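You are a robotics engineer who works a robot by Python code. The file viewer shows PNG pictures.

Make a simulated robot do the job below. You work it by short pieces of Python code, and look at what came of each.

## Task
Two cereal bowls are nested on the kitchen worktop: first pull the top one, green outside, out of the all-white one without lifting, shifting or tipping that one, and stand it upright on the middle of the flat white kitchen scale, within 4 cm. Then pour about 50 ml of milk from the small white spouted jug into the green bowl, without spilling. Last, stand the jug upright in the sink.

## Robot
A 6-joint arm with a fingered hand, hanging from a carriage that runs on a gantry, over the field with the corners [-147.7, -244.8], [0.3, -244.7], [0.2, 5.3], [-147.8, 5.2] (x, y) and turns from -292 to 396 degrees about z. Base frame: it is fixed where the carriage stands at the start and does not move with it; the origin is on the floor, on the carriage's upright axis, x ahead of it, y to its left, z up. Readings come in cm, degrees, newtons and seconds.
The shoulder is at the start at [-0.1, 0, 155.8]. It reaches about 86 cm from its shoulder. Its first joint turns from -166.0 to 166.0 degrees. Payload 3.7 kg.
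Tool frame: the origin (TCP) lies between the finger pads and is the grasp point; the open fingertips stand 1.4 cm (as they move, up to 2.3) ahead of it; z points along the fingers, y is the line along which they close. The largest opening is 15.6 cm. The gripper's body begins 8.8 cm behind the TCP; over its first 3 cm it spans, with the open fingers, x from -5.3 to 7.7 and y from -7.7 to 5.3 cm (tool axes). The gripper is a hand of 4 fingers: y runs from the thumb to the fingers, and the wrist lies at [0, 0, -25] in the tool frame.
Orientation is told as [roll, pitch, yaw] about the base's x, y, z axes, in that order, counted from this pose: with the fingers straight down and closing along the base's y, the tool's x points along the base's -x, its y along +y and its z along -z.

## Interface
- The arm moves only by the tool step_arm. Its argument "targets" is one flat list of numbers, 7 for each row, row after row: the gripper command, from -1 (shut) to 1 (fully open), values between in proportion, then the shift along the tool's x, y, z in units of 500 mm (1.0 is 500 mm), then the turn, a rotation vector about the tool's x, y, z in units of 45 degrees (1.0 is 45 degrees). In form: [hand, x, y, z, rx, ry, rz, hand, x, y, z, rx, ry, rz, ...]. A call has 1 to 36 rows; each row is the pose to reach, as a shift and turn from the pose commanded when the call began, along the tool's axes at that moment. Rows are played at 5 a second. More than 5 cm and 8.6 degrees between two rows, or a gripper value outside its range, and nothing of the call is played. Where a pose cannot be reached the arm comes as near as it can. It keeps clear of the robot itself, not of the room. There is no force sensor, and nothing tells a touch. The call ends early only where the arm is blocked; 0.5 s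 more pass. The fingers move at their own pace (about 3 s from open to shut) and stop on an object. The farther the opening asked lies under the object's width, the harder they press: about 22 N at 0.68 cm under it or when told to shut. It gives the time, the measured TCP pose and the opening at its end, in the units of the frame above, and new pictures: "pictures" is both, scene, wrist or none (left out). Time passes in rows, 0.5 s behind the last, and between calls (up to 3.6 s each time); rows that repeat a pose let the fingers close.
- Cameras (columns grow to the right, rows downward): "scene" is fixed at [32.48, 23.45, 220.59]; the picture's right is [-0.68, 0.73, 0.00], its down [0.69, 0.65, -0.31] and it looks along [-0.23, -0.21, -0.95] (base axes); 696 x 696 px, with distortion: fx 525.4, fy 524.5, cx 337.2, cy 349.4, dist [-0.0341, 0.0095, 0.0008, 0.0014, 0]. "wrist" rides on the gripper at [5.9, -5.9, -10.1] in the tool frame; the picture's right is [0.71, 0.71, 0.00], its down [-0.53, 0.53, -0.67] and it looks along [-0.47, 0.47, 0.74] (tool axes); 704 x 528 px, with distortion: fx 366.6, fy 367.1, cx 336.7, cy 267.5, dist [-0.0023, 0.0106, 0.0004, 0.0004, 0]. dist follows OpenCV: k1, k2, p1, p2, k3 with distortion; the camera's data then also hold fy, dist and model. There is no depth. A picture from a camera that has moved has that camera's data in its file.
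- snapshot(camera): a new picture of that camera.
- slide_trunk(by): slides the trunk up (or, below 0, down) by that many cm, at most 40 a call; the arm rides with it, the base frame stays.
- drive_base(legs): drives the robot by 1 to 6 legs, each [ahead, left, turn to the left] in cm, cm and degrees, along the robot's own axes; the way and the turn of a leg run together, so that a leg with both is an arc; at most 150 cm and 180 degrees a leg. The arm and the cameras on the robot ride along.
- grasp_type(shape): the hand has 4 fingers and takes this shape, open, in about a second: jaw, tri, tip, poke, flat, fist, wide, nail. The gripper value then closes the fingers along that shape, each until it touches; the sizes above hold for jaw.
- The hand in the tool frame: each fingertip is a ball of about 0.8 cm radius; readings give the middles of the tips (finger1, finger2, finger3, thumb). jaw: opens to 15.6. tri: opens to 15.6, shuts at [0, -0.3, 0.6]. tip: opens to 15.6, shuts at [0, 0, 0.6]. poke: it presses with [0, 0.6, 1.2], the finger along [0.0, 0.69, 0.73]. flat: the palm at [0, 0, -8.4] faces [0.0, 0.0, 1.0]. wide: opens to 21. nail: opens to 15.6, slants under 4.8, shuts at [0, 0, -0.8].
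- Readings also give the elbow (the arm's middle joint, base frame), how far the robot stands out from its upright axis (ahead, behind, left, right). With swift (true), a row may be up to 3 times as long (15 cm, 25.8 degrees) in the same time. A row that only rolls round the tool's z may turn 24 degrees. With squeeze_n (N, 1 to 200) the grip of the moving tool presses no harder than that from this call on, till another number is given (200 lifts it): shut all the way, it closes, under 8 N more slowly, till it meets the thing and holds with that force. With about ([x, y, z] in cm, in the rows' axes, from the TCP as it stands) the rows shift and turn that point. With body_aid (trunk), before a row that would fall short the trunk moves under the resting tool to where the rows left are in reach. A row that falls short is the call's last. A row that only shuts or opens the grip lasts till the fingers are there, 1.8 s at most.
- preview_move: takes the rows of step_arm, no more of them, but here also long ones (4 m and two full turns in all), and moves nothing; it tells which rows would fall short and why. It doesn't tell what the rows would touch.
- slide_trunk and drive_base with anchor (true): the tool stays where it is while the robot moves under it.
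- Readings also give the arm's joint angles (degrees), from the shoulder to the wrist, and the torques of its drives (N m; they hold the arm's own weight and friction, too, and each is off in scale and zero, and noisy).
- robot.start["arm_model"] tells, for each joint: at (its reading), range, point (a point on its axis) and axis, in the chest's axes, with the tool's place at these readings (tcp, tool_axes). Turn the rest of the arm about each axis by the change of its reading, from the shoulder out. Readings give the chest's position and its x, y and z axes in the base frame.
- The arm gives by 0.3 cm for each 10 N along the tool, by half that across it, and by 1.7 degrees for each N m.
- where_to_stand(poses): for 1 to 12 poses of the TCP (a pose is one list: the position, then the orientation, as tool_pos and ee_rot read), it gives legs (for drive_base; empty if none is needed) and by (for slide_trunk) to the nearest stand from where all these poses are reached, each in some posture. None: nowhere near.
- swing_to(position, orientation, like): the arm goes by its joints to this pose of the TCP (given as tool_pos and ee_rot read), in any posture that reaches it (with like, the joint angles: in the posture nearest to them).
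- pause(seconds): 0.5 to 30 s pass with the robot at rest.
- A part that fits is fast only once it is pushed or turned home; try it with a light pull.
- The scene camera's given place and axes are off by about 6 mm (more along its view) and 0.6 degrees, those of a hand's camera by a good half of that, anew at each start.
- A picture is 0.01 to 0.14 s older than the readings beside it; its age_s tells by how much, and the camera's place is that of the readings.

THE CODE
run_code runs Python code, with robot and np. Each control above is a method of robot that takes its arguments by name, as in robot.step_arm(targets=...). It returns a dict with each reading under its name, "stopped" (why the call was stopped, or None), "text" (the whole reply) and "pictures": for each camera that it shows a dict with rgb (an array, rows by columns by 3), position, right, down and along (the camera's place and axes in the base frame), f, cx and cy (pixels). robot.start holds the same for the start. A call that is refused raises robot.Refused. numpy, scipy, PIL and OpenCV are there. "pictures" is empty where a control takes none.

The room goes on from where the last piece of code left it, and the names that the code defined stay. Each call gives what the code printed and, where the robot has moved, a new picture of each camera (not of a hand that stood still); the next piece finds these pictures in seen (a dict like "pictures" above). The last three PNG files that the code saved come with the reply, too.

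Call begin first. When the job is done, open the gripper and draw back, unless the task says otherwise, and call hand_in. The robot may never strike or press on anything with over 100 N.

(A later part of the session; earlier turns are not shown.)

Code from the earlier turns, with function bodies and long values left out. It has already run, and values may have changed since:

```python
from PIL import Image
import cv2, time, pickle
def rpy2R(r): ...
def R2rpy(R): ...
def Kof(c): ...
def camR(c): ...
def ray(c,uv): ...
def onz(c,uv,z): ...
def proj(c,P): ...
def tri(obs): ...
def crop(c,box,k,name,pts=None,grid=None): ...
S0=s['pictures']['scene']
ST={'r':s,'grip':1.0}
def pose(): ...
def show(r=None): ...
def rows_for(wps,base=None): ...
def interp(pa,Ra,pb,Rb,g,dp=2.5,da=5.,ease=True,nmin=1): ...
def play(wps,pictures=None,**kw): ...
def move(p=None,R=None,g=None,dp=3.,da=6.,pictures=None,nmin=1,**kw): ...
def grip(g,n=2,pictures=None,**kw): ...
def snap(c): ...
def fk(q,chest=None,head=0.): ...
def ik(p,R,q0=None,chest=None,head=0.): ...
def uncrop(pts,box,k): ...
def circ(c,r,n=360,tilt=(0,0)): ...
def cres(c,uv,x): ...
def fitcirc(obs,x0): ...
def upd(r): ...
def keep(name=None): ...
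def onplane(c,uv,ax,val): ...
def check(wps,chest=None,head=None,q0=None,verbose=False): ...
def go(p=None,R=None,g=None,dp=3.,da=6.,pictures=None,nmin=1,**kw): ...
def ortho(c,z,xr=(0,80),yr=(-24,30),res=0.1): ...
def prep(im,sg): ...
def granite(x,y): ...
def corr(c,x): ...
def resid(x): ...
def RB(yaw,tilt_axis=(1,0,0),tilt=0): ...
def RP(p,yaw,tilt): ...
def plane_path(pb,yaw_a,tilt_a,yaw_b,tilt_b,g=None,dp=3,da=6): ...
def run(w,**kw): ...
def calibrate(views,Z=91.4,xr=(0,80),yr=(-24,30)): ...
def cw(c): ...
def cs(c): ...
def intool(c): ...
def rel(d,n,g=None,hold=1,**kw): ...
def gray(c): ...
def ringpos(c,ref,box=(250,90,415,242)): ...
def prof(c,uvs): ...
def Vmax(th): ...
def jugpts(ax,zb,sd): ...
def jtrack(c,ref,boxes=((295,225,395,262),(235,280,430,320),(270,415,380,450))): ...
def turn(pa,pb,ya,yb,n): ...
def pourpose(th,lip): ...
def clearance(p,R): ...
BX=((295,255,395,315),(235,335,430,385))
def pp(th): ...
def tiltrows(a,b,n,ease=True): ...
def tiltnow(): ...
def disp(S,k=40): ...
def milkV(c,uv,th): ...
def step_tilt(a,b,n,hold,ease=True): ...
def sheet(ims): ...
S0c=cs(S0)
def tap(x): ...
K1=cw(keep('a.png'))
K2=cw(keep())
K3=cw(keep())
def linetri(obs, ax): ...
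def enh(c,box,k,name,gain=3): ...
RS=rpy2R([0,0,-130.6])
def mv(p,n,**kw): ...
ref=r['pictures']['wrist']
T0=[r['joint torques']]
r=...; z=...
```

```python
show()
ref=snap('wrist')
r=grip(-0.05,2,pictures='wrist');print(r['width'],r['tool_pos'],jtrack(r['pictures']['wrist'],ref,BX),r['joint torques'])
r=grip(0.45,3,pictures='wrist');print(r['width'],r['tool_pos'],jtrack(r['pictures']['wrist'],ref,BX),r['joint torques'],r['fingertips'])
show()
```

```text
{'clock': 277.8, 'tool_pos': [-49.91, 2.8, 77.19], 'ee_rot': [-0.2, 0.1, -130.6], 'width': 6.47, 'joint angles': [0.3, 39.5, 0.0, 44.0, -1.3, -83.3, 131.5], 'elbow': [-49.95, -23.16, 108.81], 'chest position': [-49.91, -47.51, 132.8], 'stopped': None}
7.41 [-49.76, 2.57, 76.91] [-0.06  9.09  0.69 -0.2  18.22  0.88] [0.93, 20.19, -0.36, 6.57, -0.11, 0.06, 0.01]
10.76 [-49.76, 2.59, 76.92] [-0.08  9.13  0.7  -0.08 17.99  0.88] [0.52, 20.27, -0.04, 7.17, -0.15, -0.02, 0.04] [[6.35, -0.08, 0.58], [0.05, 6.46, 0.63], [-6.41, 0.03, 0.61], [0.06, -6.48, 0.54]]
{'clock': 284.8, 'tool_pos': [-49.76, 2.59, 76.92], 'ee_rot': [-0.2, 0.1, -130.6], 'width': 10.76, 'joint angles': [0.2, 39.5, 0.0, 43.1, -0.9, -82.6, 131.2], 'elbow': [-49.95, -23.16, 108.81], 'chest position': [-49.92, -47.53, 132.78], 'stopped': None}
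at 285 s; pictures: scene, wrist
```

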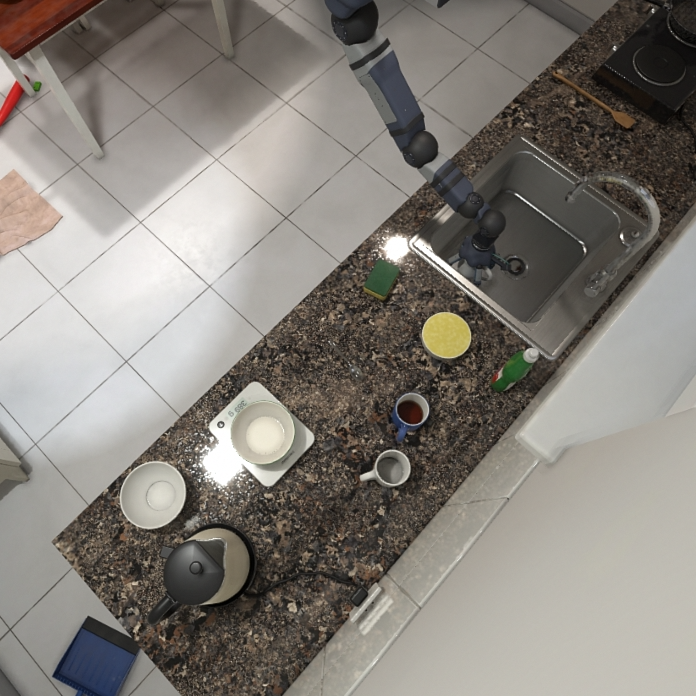

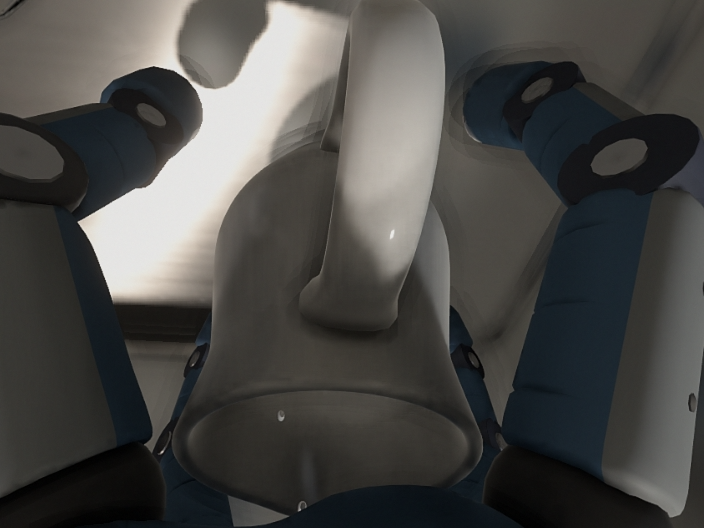

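```python
upd(robot.slide_trunk(by=12));show();F1=cw(keep('a.png'))
upd(robot.slide_trunk(by=15.5));show();F2=cw(keep())
```

```text
{'clock': 286.8, 'tool_pos': [-49.86, 2.7, 88.91], 'ee_rot': [-0.2, 0.1, -130.6], 'width': 10.76, 'joint angles': [0.2, 39.4, 0.0, 43.7, -1.0, -83.0, 131.2], 'elbow': [-49.86, -23.15, 120.63], 'chest position': [-49.89, -47.63, 144.63], 'stopped': None}
{'clock': 289.2, 'tool_pos': [-49.77, 2.58, 104.47], 'ee_rot': [-0.1, 0.1, -130.6], 'width': 10.76, 'joint angles': [0.2, 39.4, 0.0, 43.7, -0.9, -83.0, 131.2], 'elbow': [-49.6, -23.13, 136.16], 'chest position': [-49.83, -47.6, 160.09], 'stopped': None}
at 289 s; pictures: scene, wrist, a.png
```

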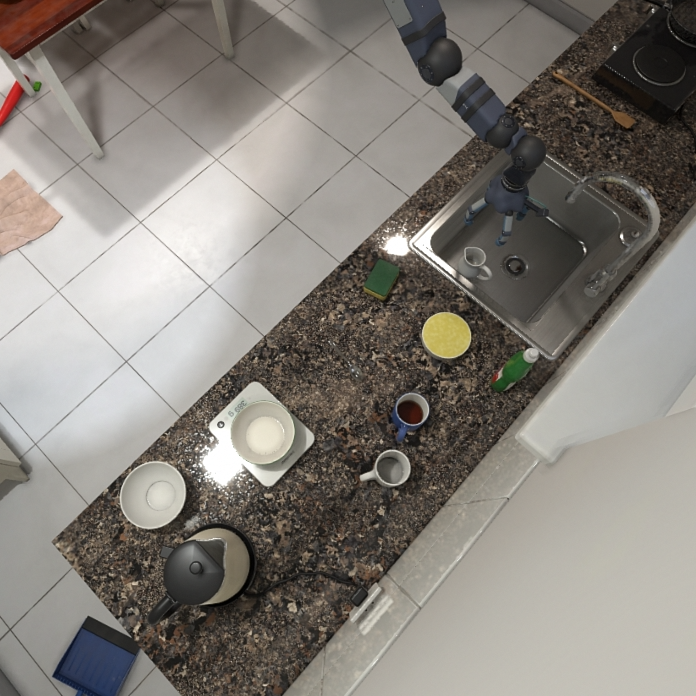

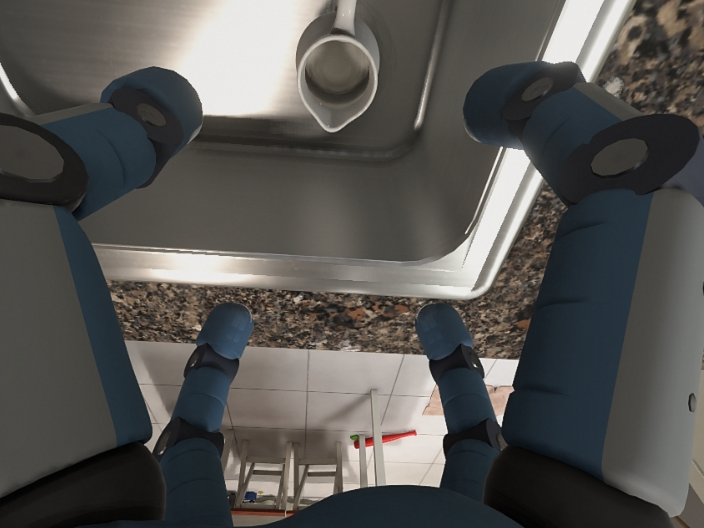

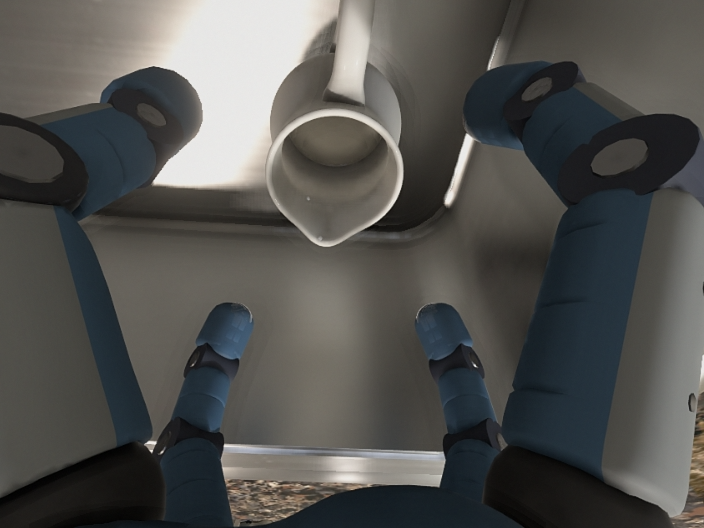

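```python
r=upd(robot.drive_base(legs=[[-30,0,0]]));show()
p,R=pose()
r=play(turn(p,p,-130.6,-10,26));show()
grip(1.0,2)
p,R=pose()
r=upd(robot.drive_base(legs=[[4,-48,0]]));show();print(r['robot x, y, heading'])
p,R=pose()
r=play(interp(p,R,np.array([19,-21,109.]),rpy2R([0,0,-5]),1.0));show()
F3=cw(keep());crop(F3,(150,60,560,440),2.8,'a.png')
S=snap('scene')
d=np.abs(cv2.GaussianBlur(S['rgb'].astype(np.float32),(0,0),1)-cv2.GaussianBlur(S0['rgb'].astype(np.float32),(0,0),1)).max(2)
Image.fromarray(np.clip(d*4,0,255).astype(np.uint8)).resize((1044,1044)).save('b.png')
crop(cs(S),(100,370,340,550),5,'c.png',pts=np.r_[proj(cs(S),circ([56.08,-10.68,97.9],7.4,48)),proj(cs(S),circ([29.05,-2.25,99.7],7.3,48))])
```

```text
{'clock': 291.4, 'tool_pos': [-50.22, -26.98, 104.38], 'ee_rot': [-0.2, 0.0, -130.2], 'width': 10.76, 'joint angles': [0.2, 39.4, 0.0, 43.7, -1.0, -82.9, 131.2], 'elbow': [-49.86, -53.31, 135.99], 'chest position': [-49.82, -77.26, 160.19], 'stopped': None}
{'clock': 296.8, 'tool_pos': [-50.21, -27.03, 104.31], 'ee_rot': [-0.2, 0.1, -10.2], 'width': 10.76, 'joint angles': [0.2, 40.0, 0.0, 42.5, -0.6, -82.6, 10.9], 'elbow': [-49.95, -52.88, 136.3], 'chest position': [-49.82, -77.31, 160.19], 'stopped': None}
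{'clock': 301.4, 'tool_pos': [-1.42, -22.48, 104.48], 'ee_rot': [-0.2, 0.1, -10.0], 'width': 15.58, 'joint angles': [0.2, 40.0, 0.0, 42.5, -0.7, -82.7, 11.0], 'elbow': [-1.23, -48.43, 136.2], 'chest position': [-0.69, -72.78, 160.24], 'stopped': None}
[-0.73, -73.06, 90.7]
!! out of reach, approached as far as the arm can: row 12 (row 12: the arm is stretched; short by 1.0 cm and 0.0 degrees)
{'clock': 304.2, 'tool_pos': [17.94, -21.1, 108.53], 'ee_rot': [0.0, 0.0, -5.1], 'width': 15.58, 'joint angles': [20.5, 58.0, 0.0, 14.7, 0.1, -72.7, -14.7], 'elbow': [9.68, -44.17, 144.84], 'chest position': [-0.51, -72.81, 159.94], 'stopped': None}
at 304 s; pictures: scene, wrist, a.png, b.png, c.png
```

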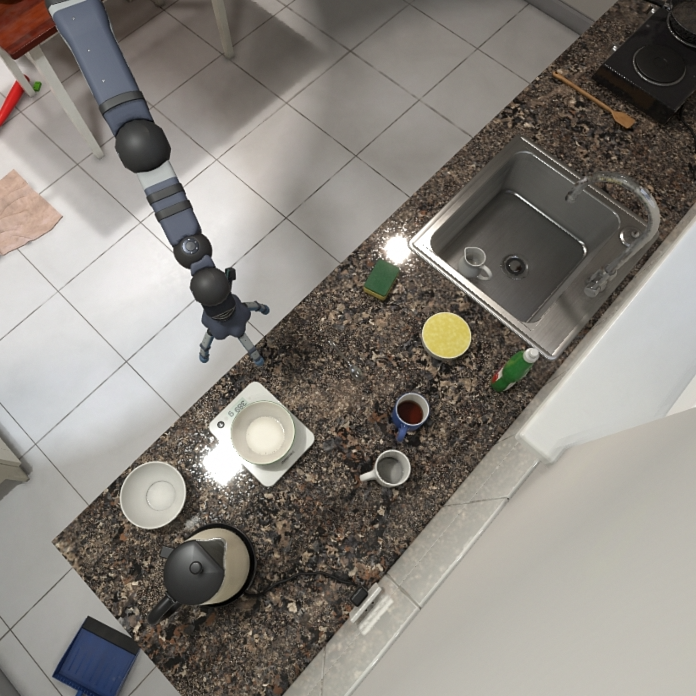

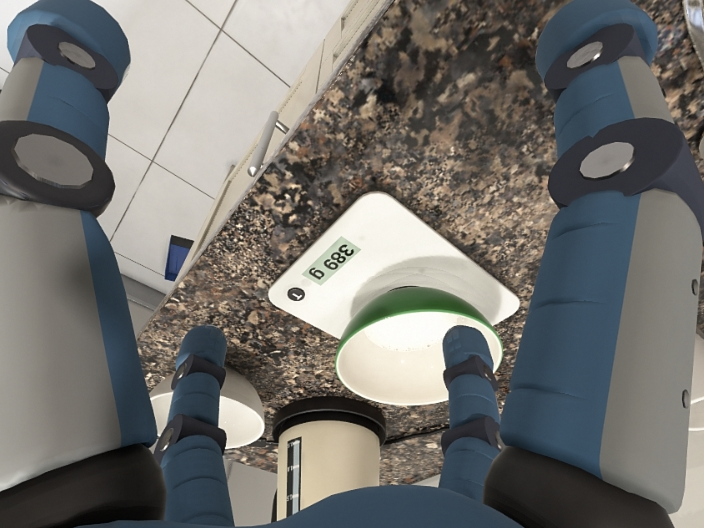

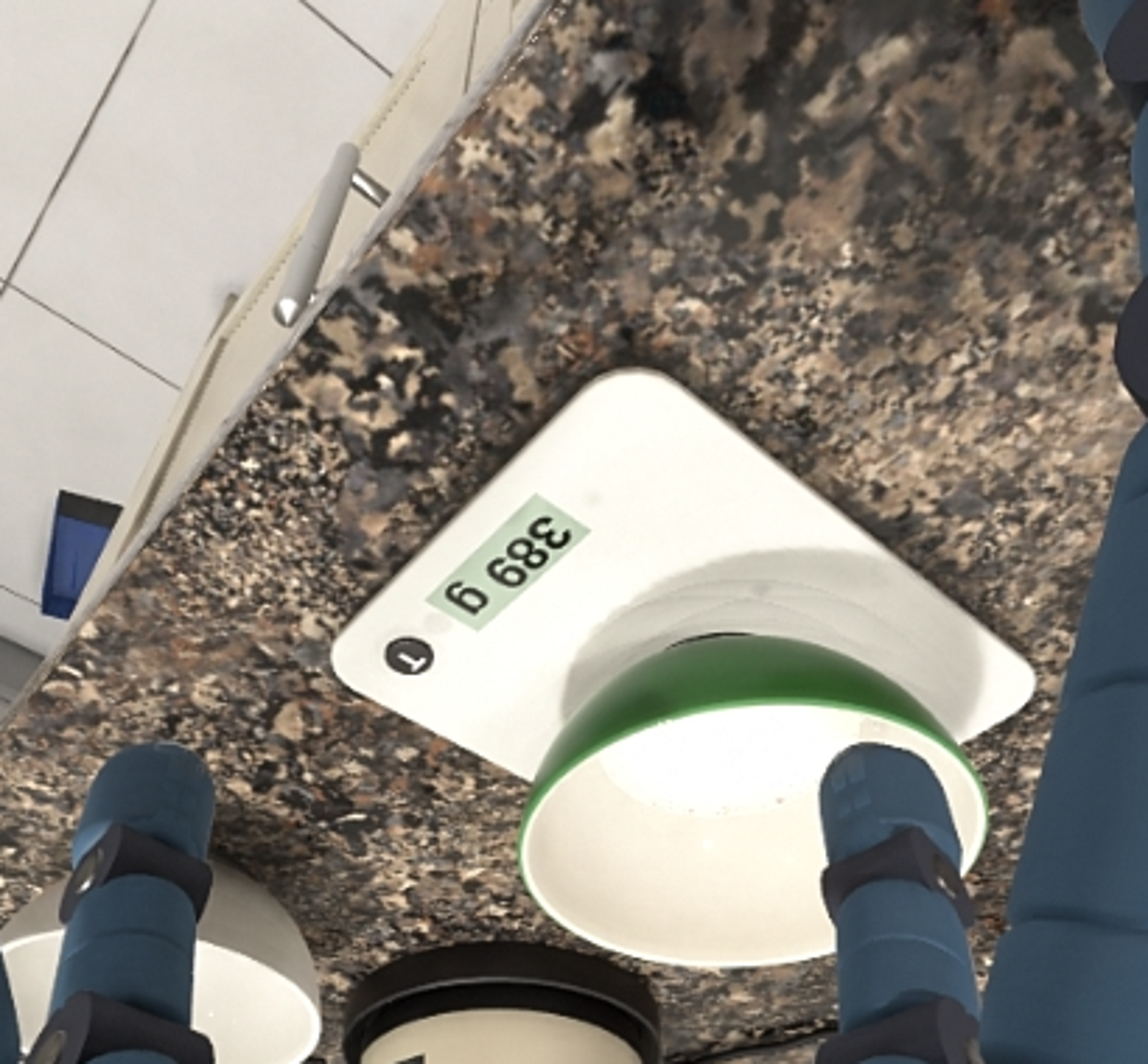

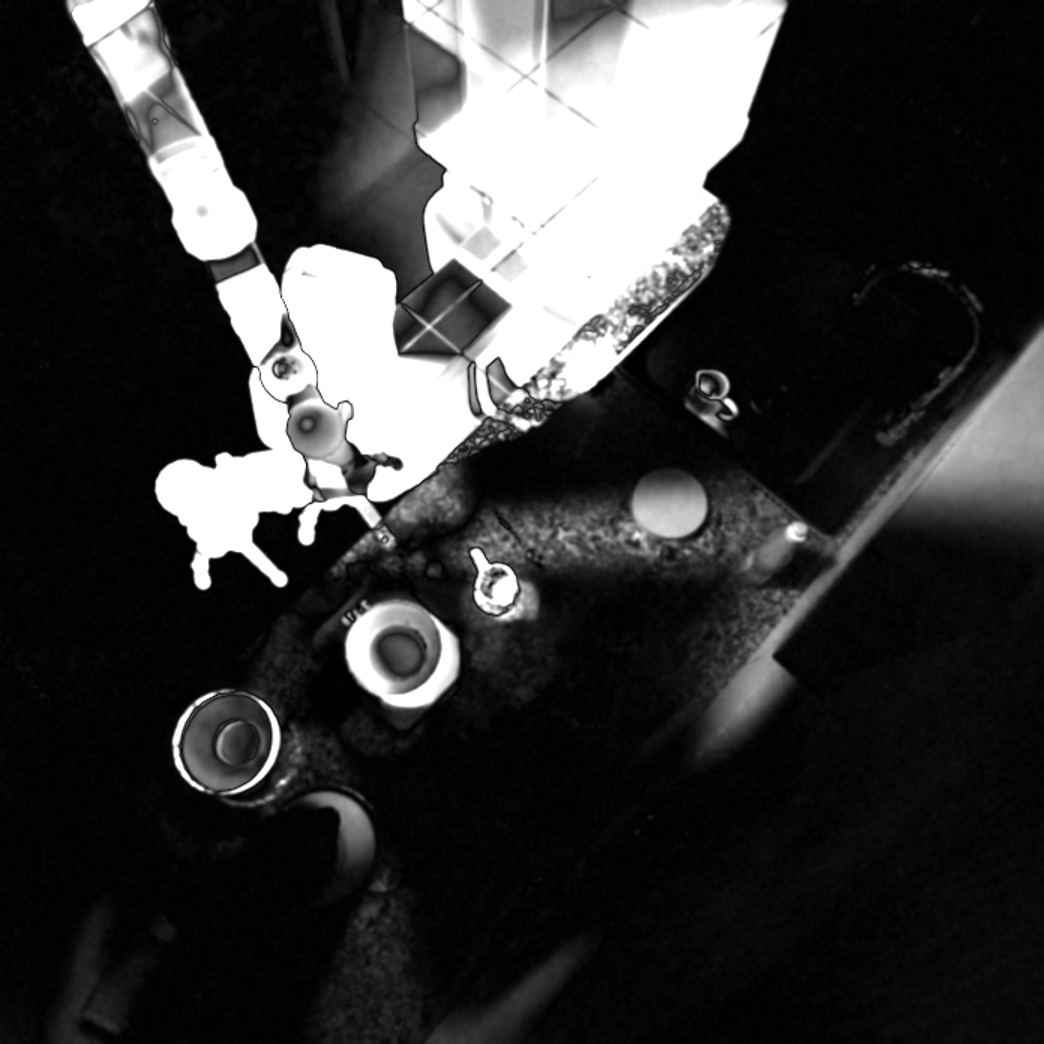

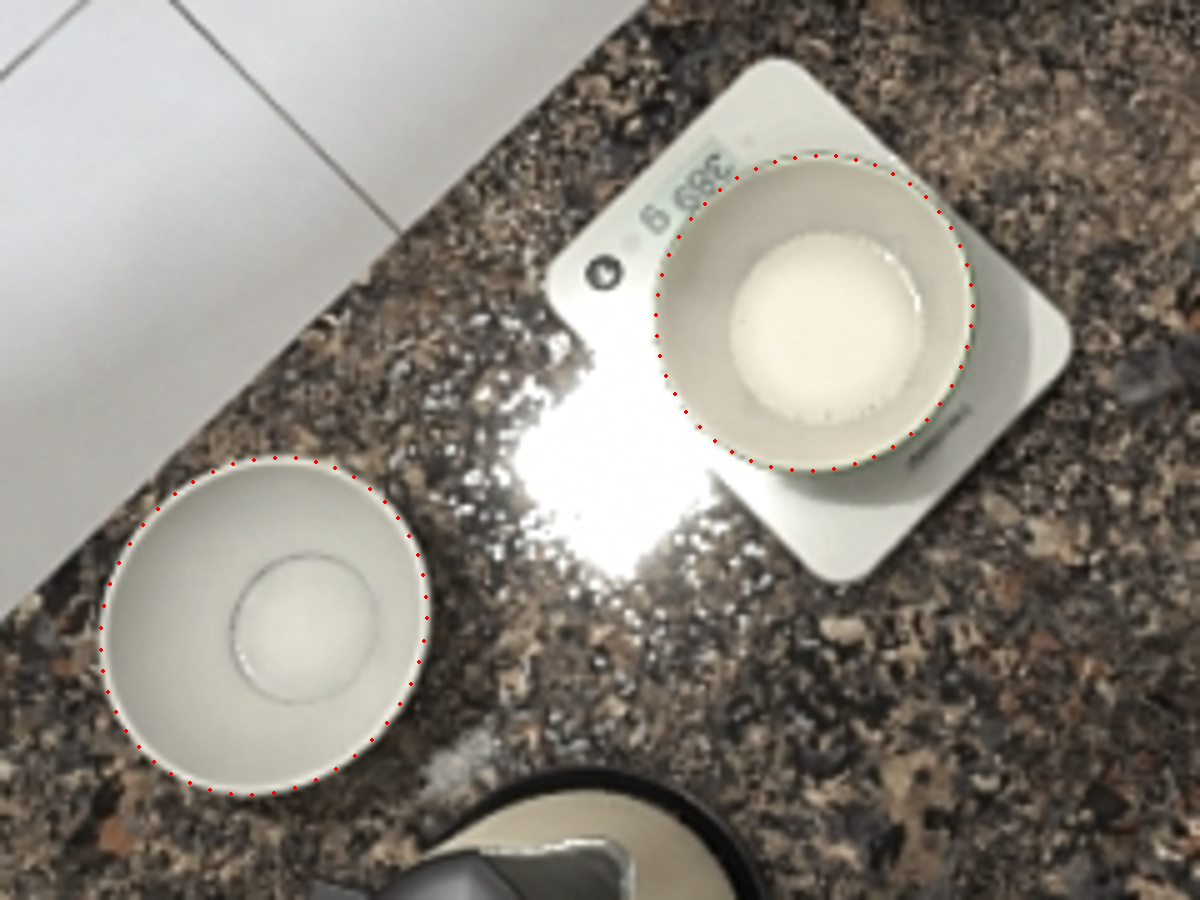

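```python
r=upd(robot.drive_base(legs=[[-20,0,0]]));show()
```

```text
{'clock': 306.0, 'tool_pos': [18.2, -41.68, 108.57], 'ee_rot': [-0.1, 0.1, -5.2], 'width': 15.58, 'joint angles': [20.5, 57.9, 0.0, 14.9, 0.1, -72.7, -14.7], 'elbow': [10.19, -64.66, 144.7], 'chest position': [-0.47, -93.23, 160.05], 'stopped': None}
at 306 s; pictures: scene, wrist
```

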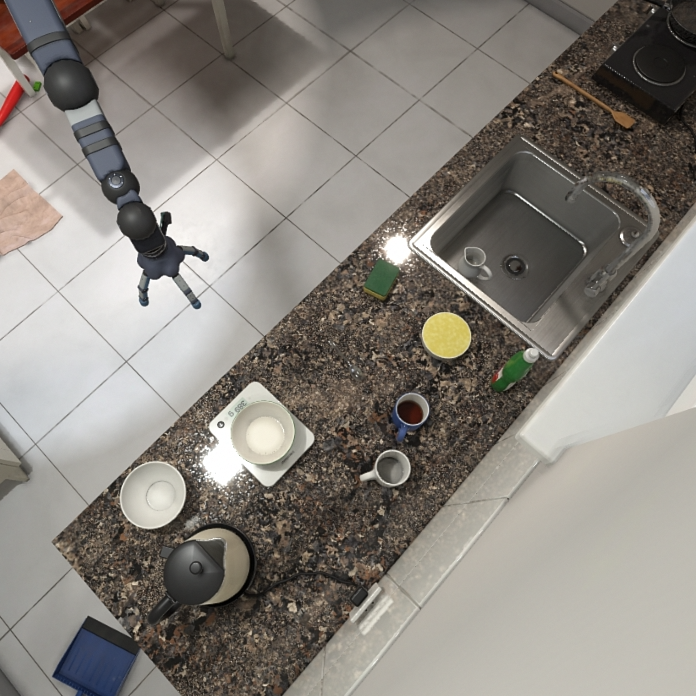

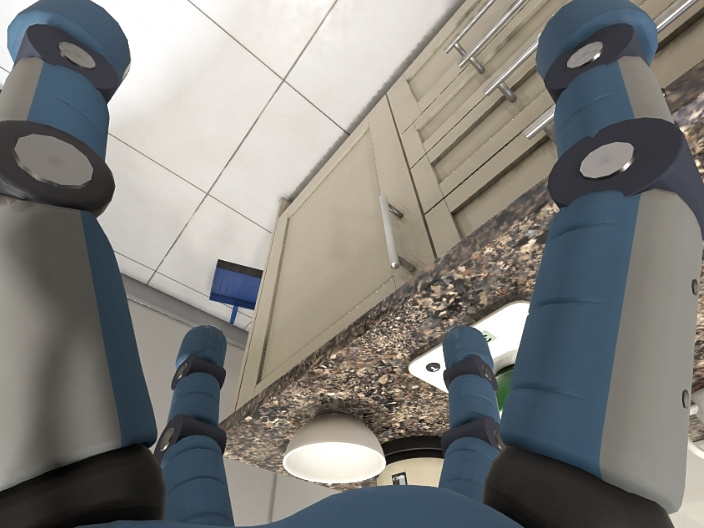

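Request:
hand_in()

```text
Handed in.
```

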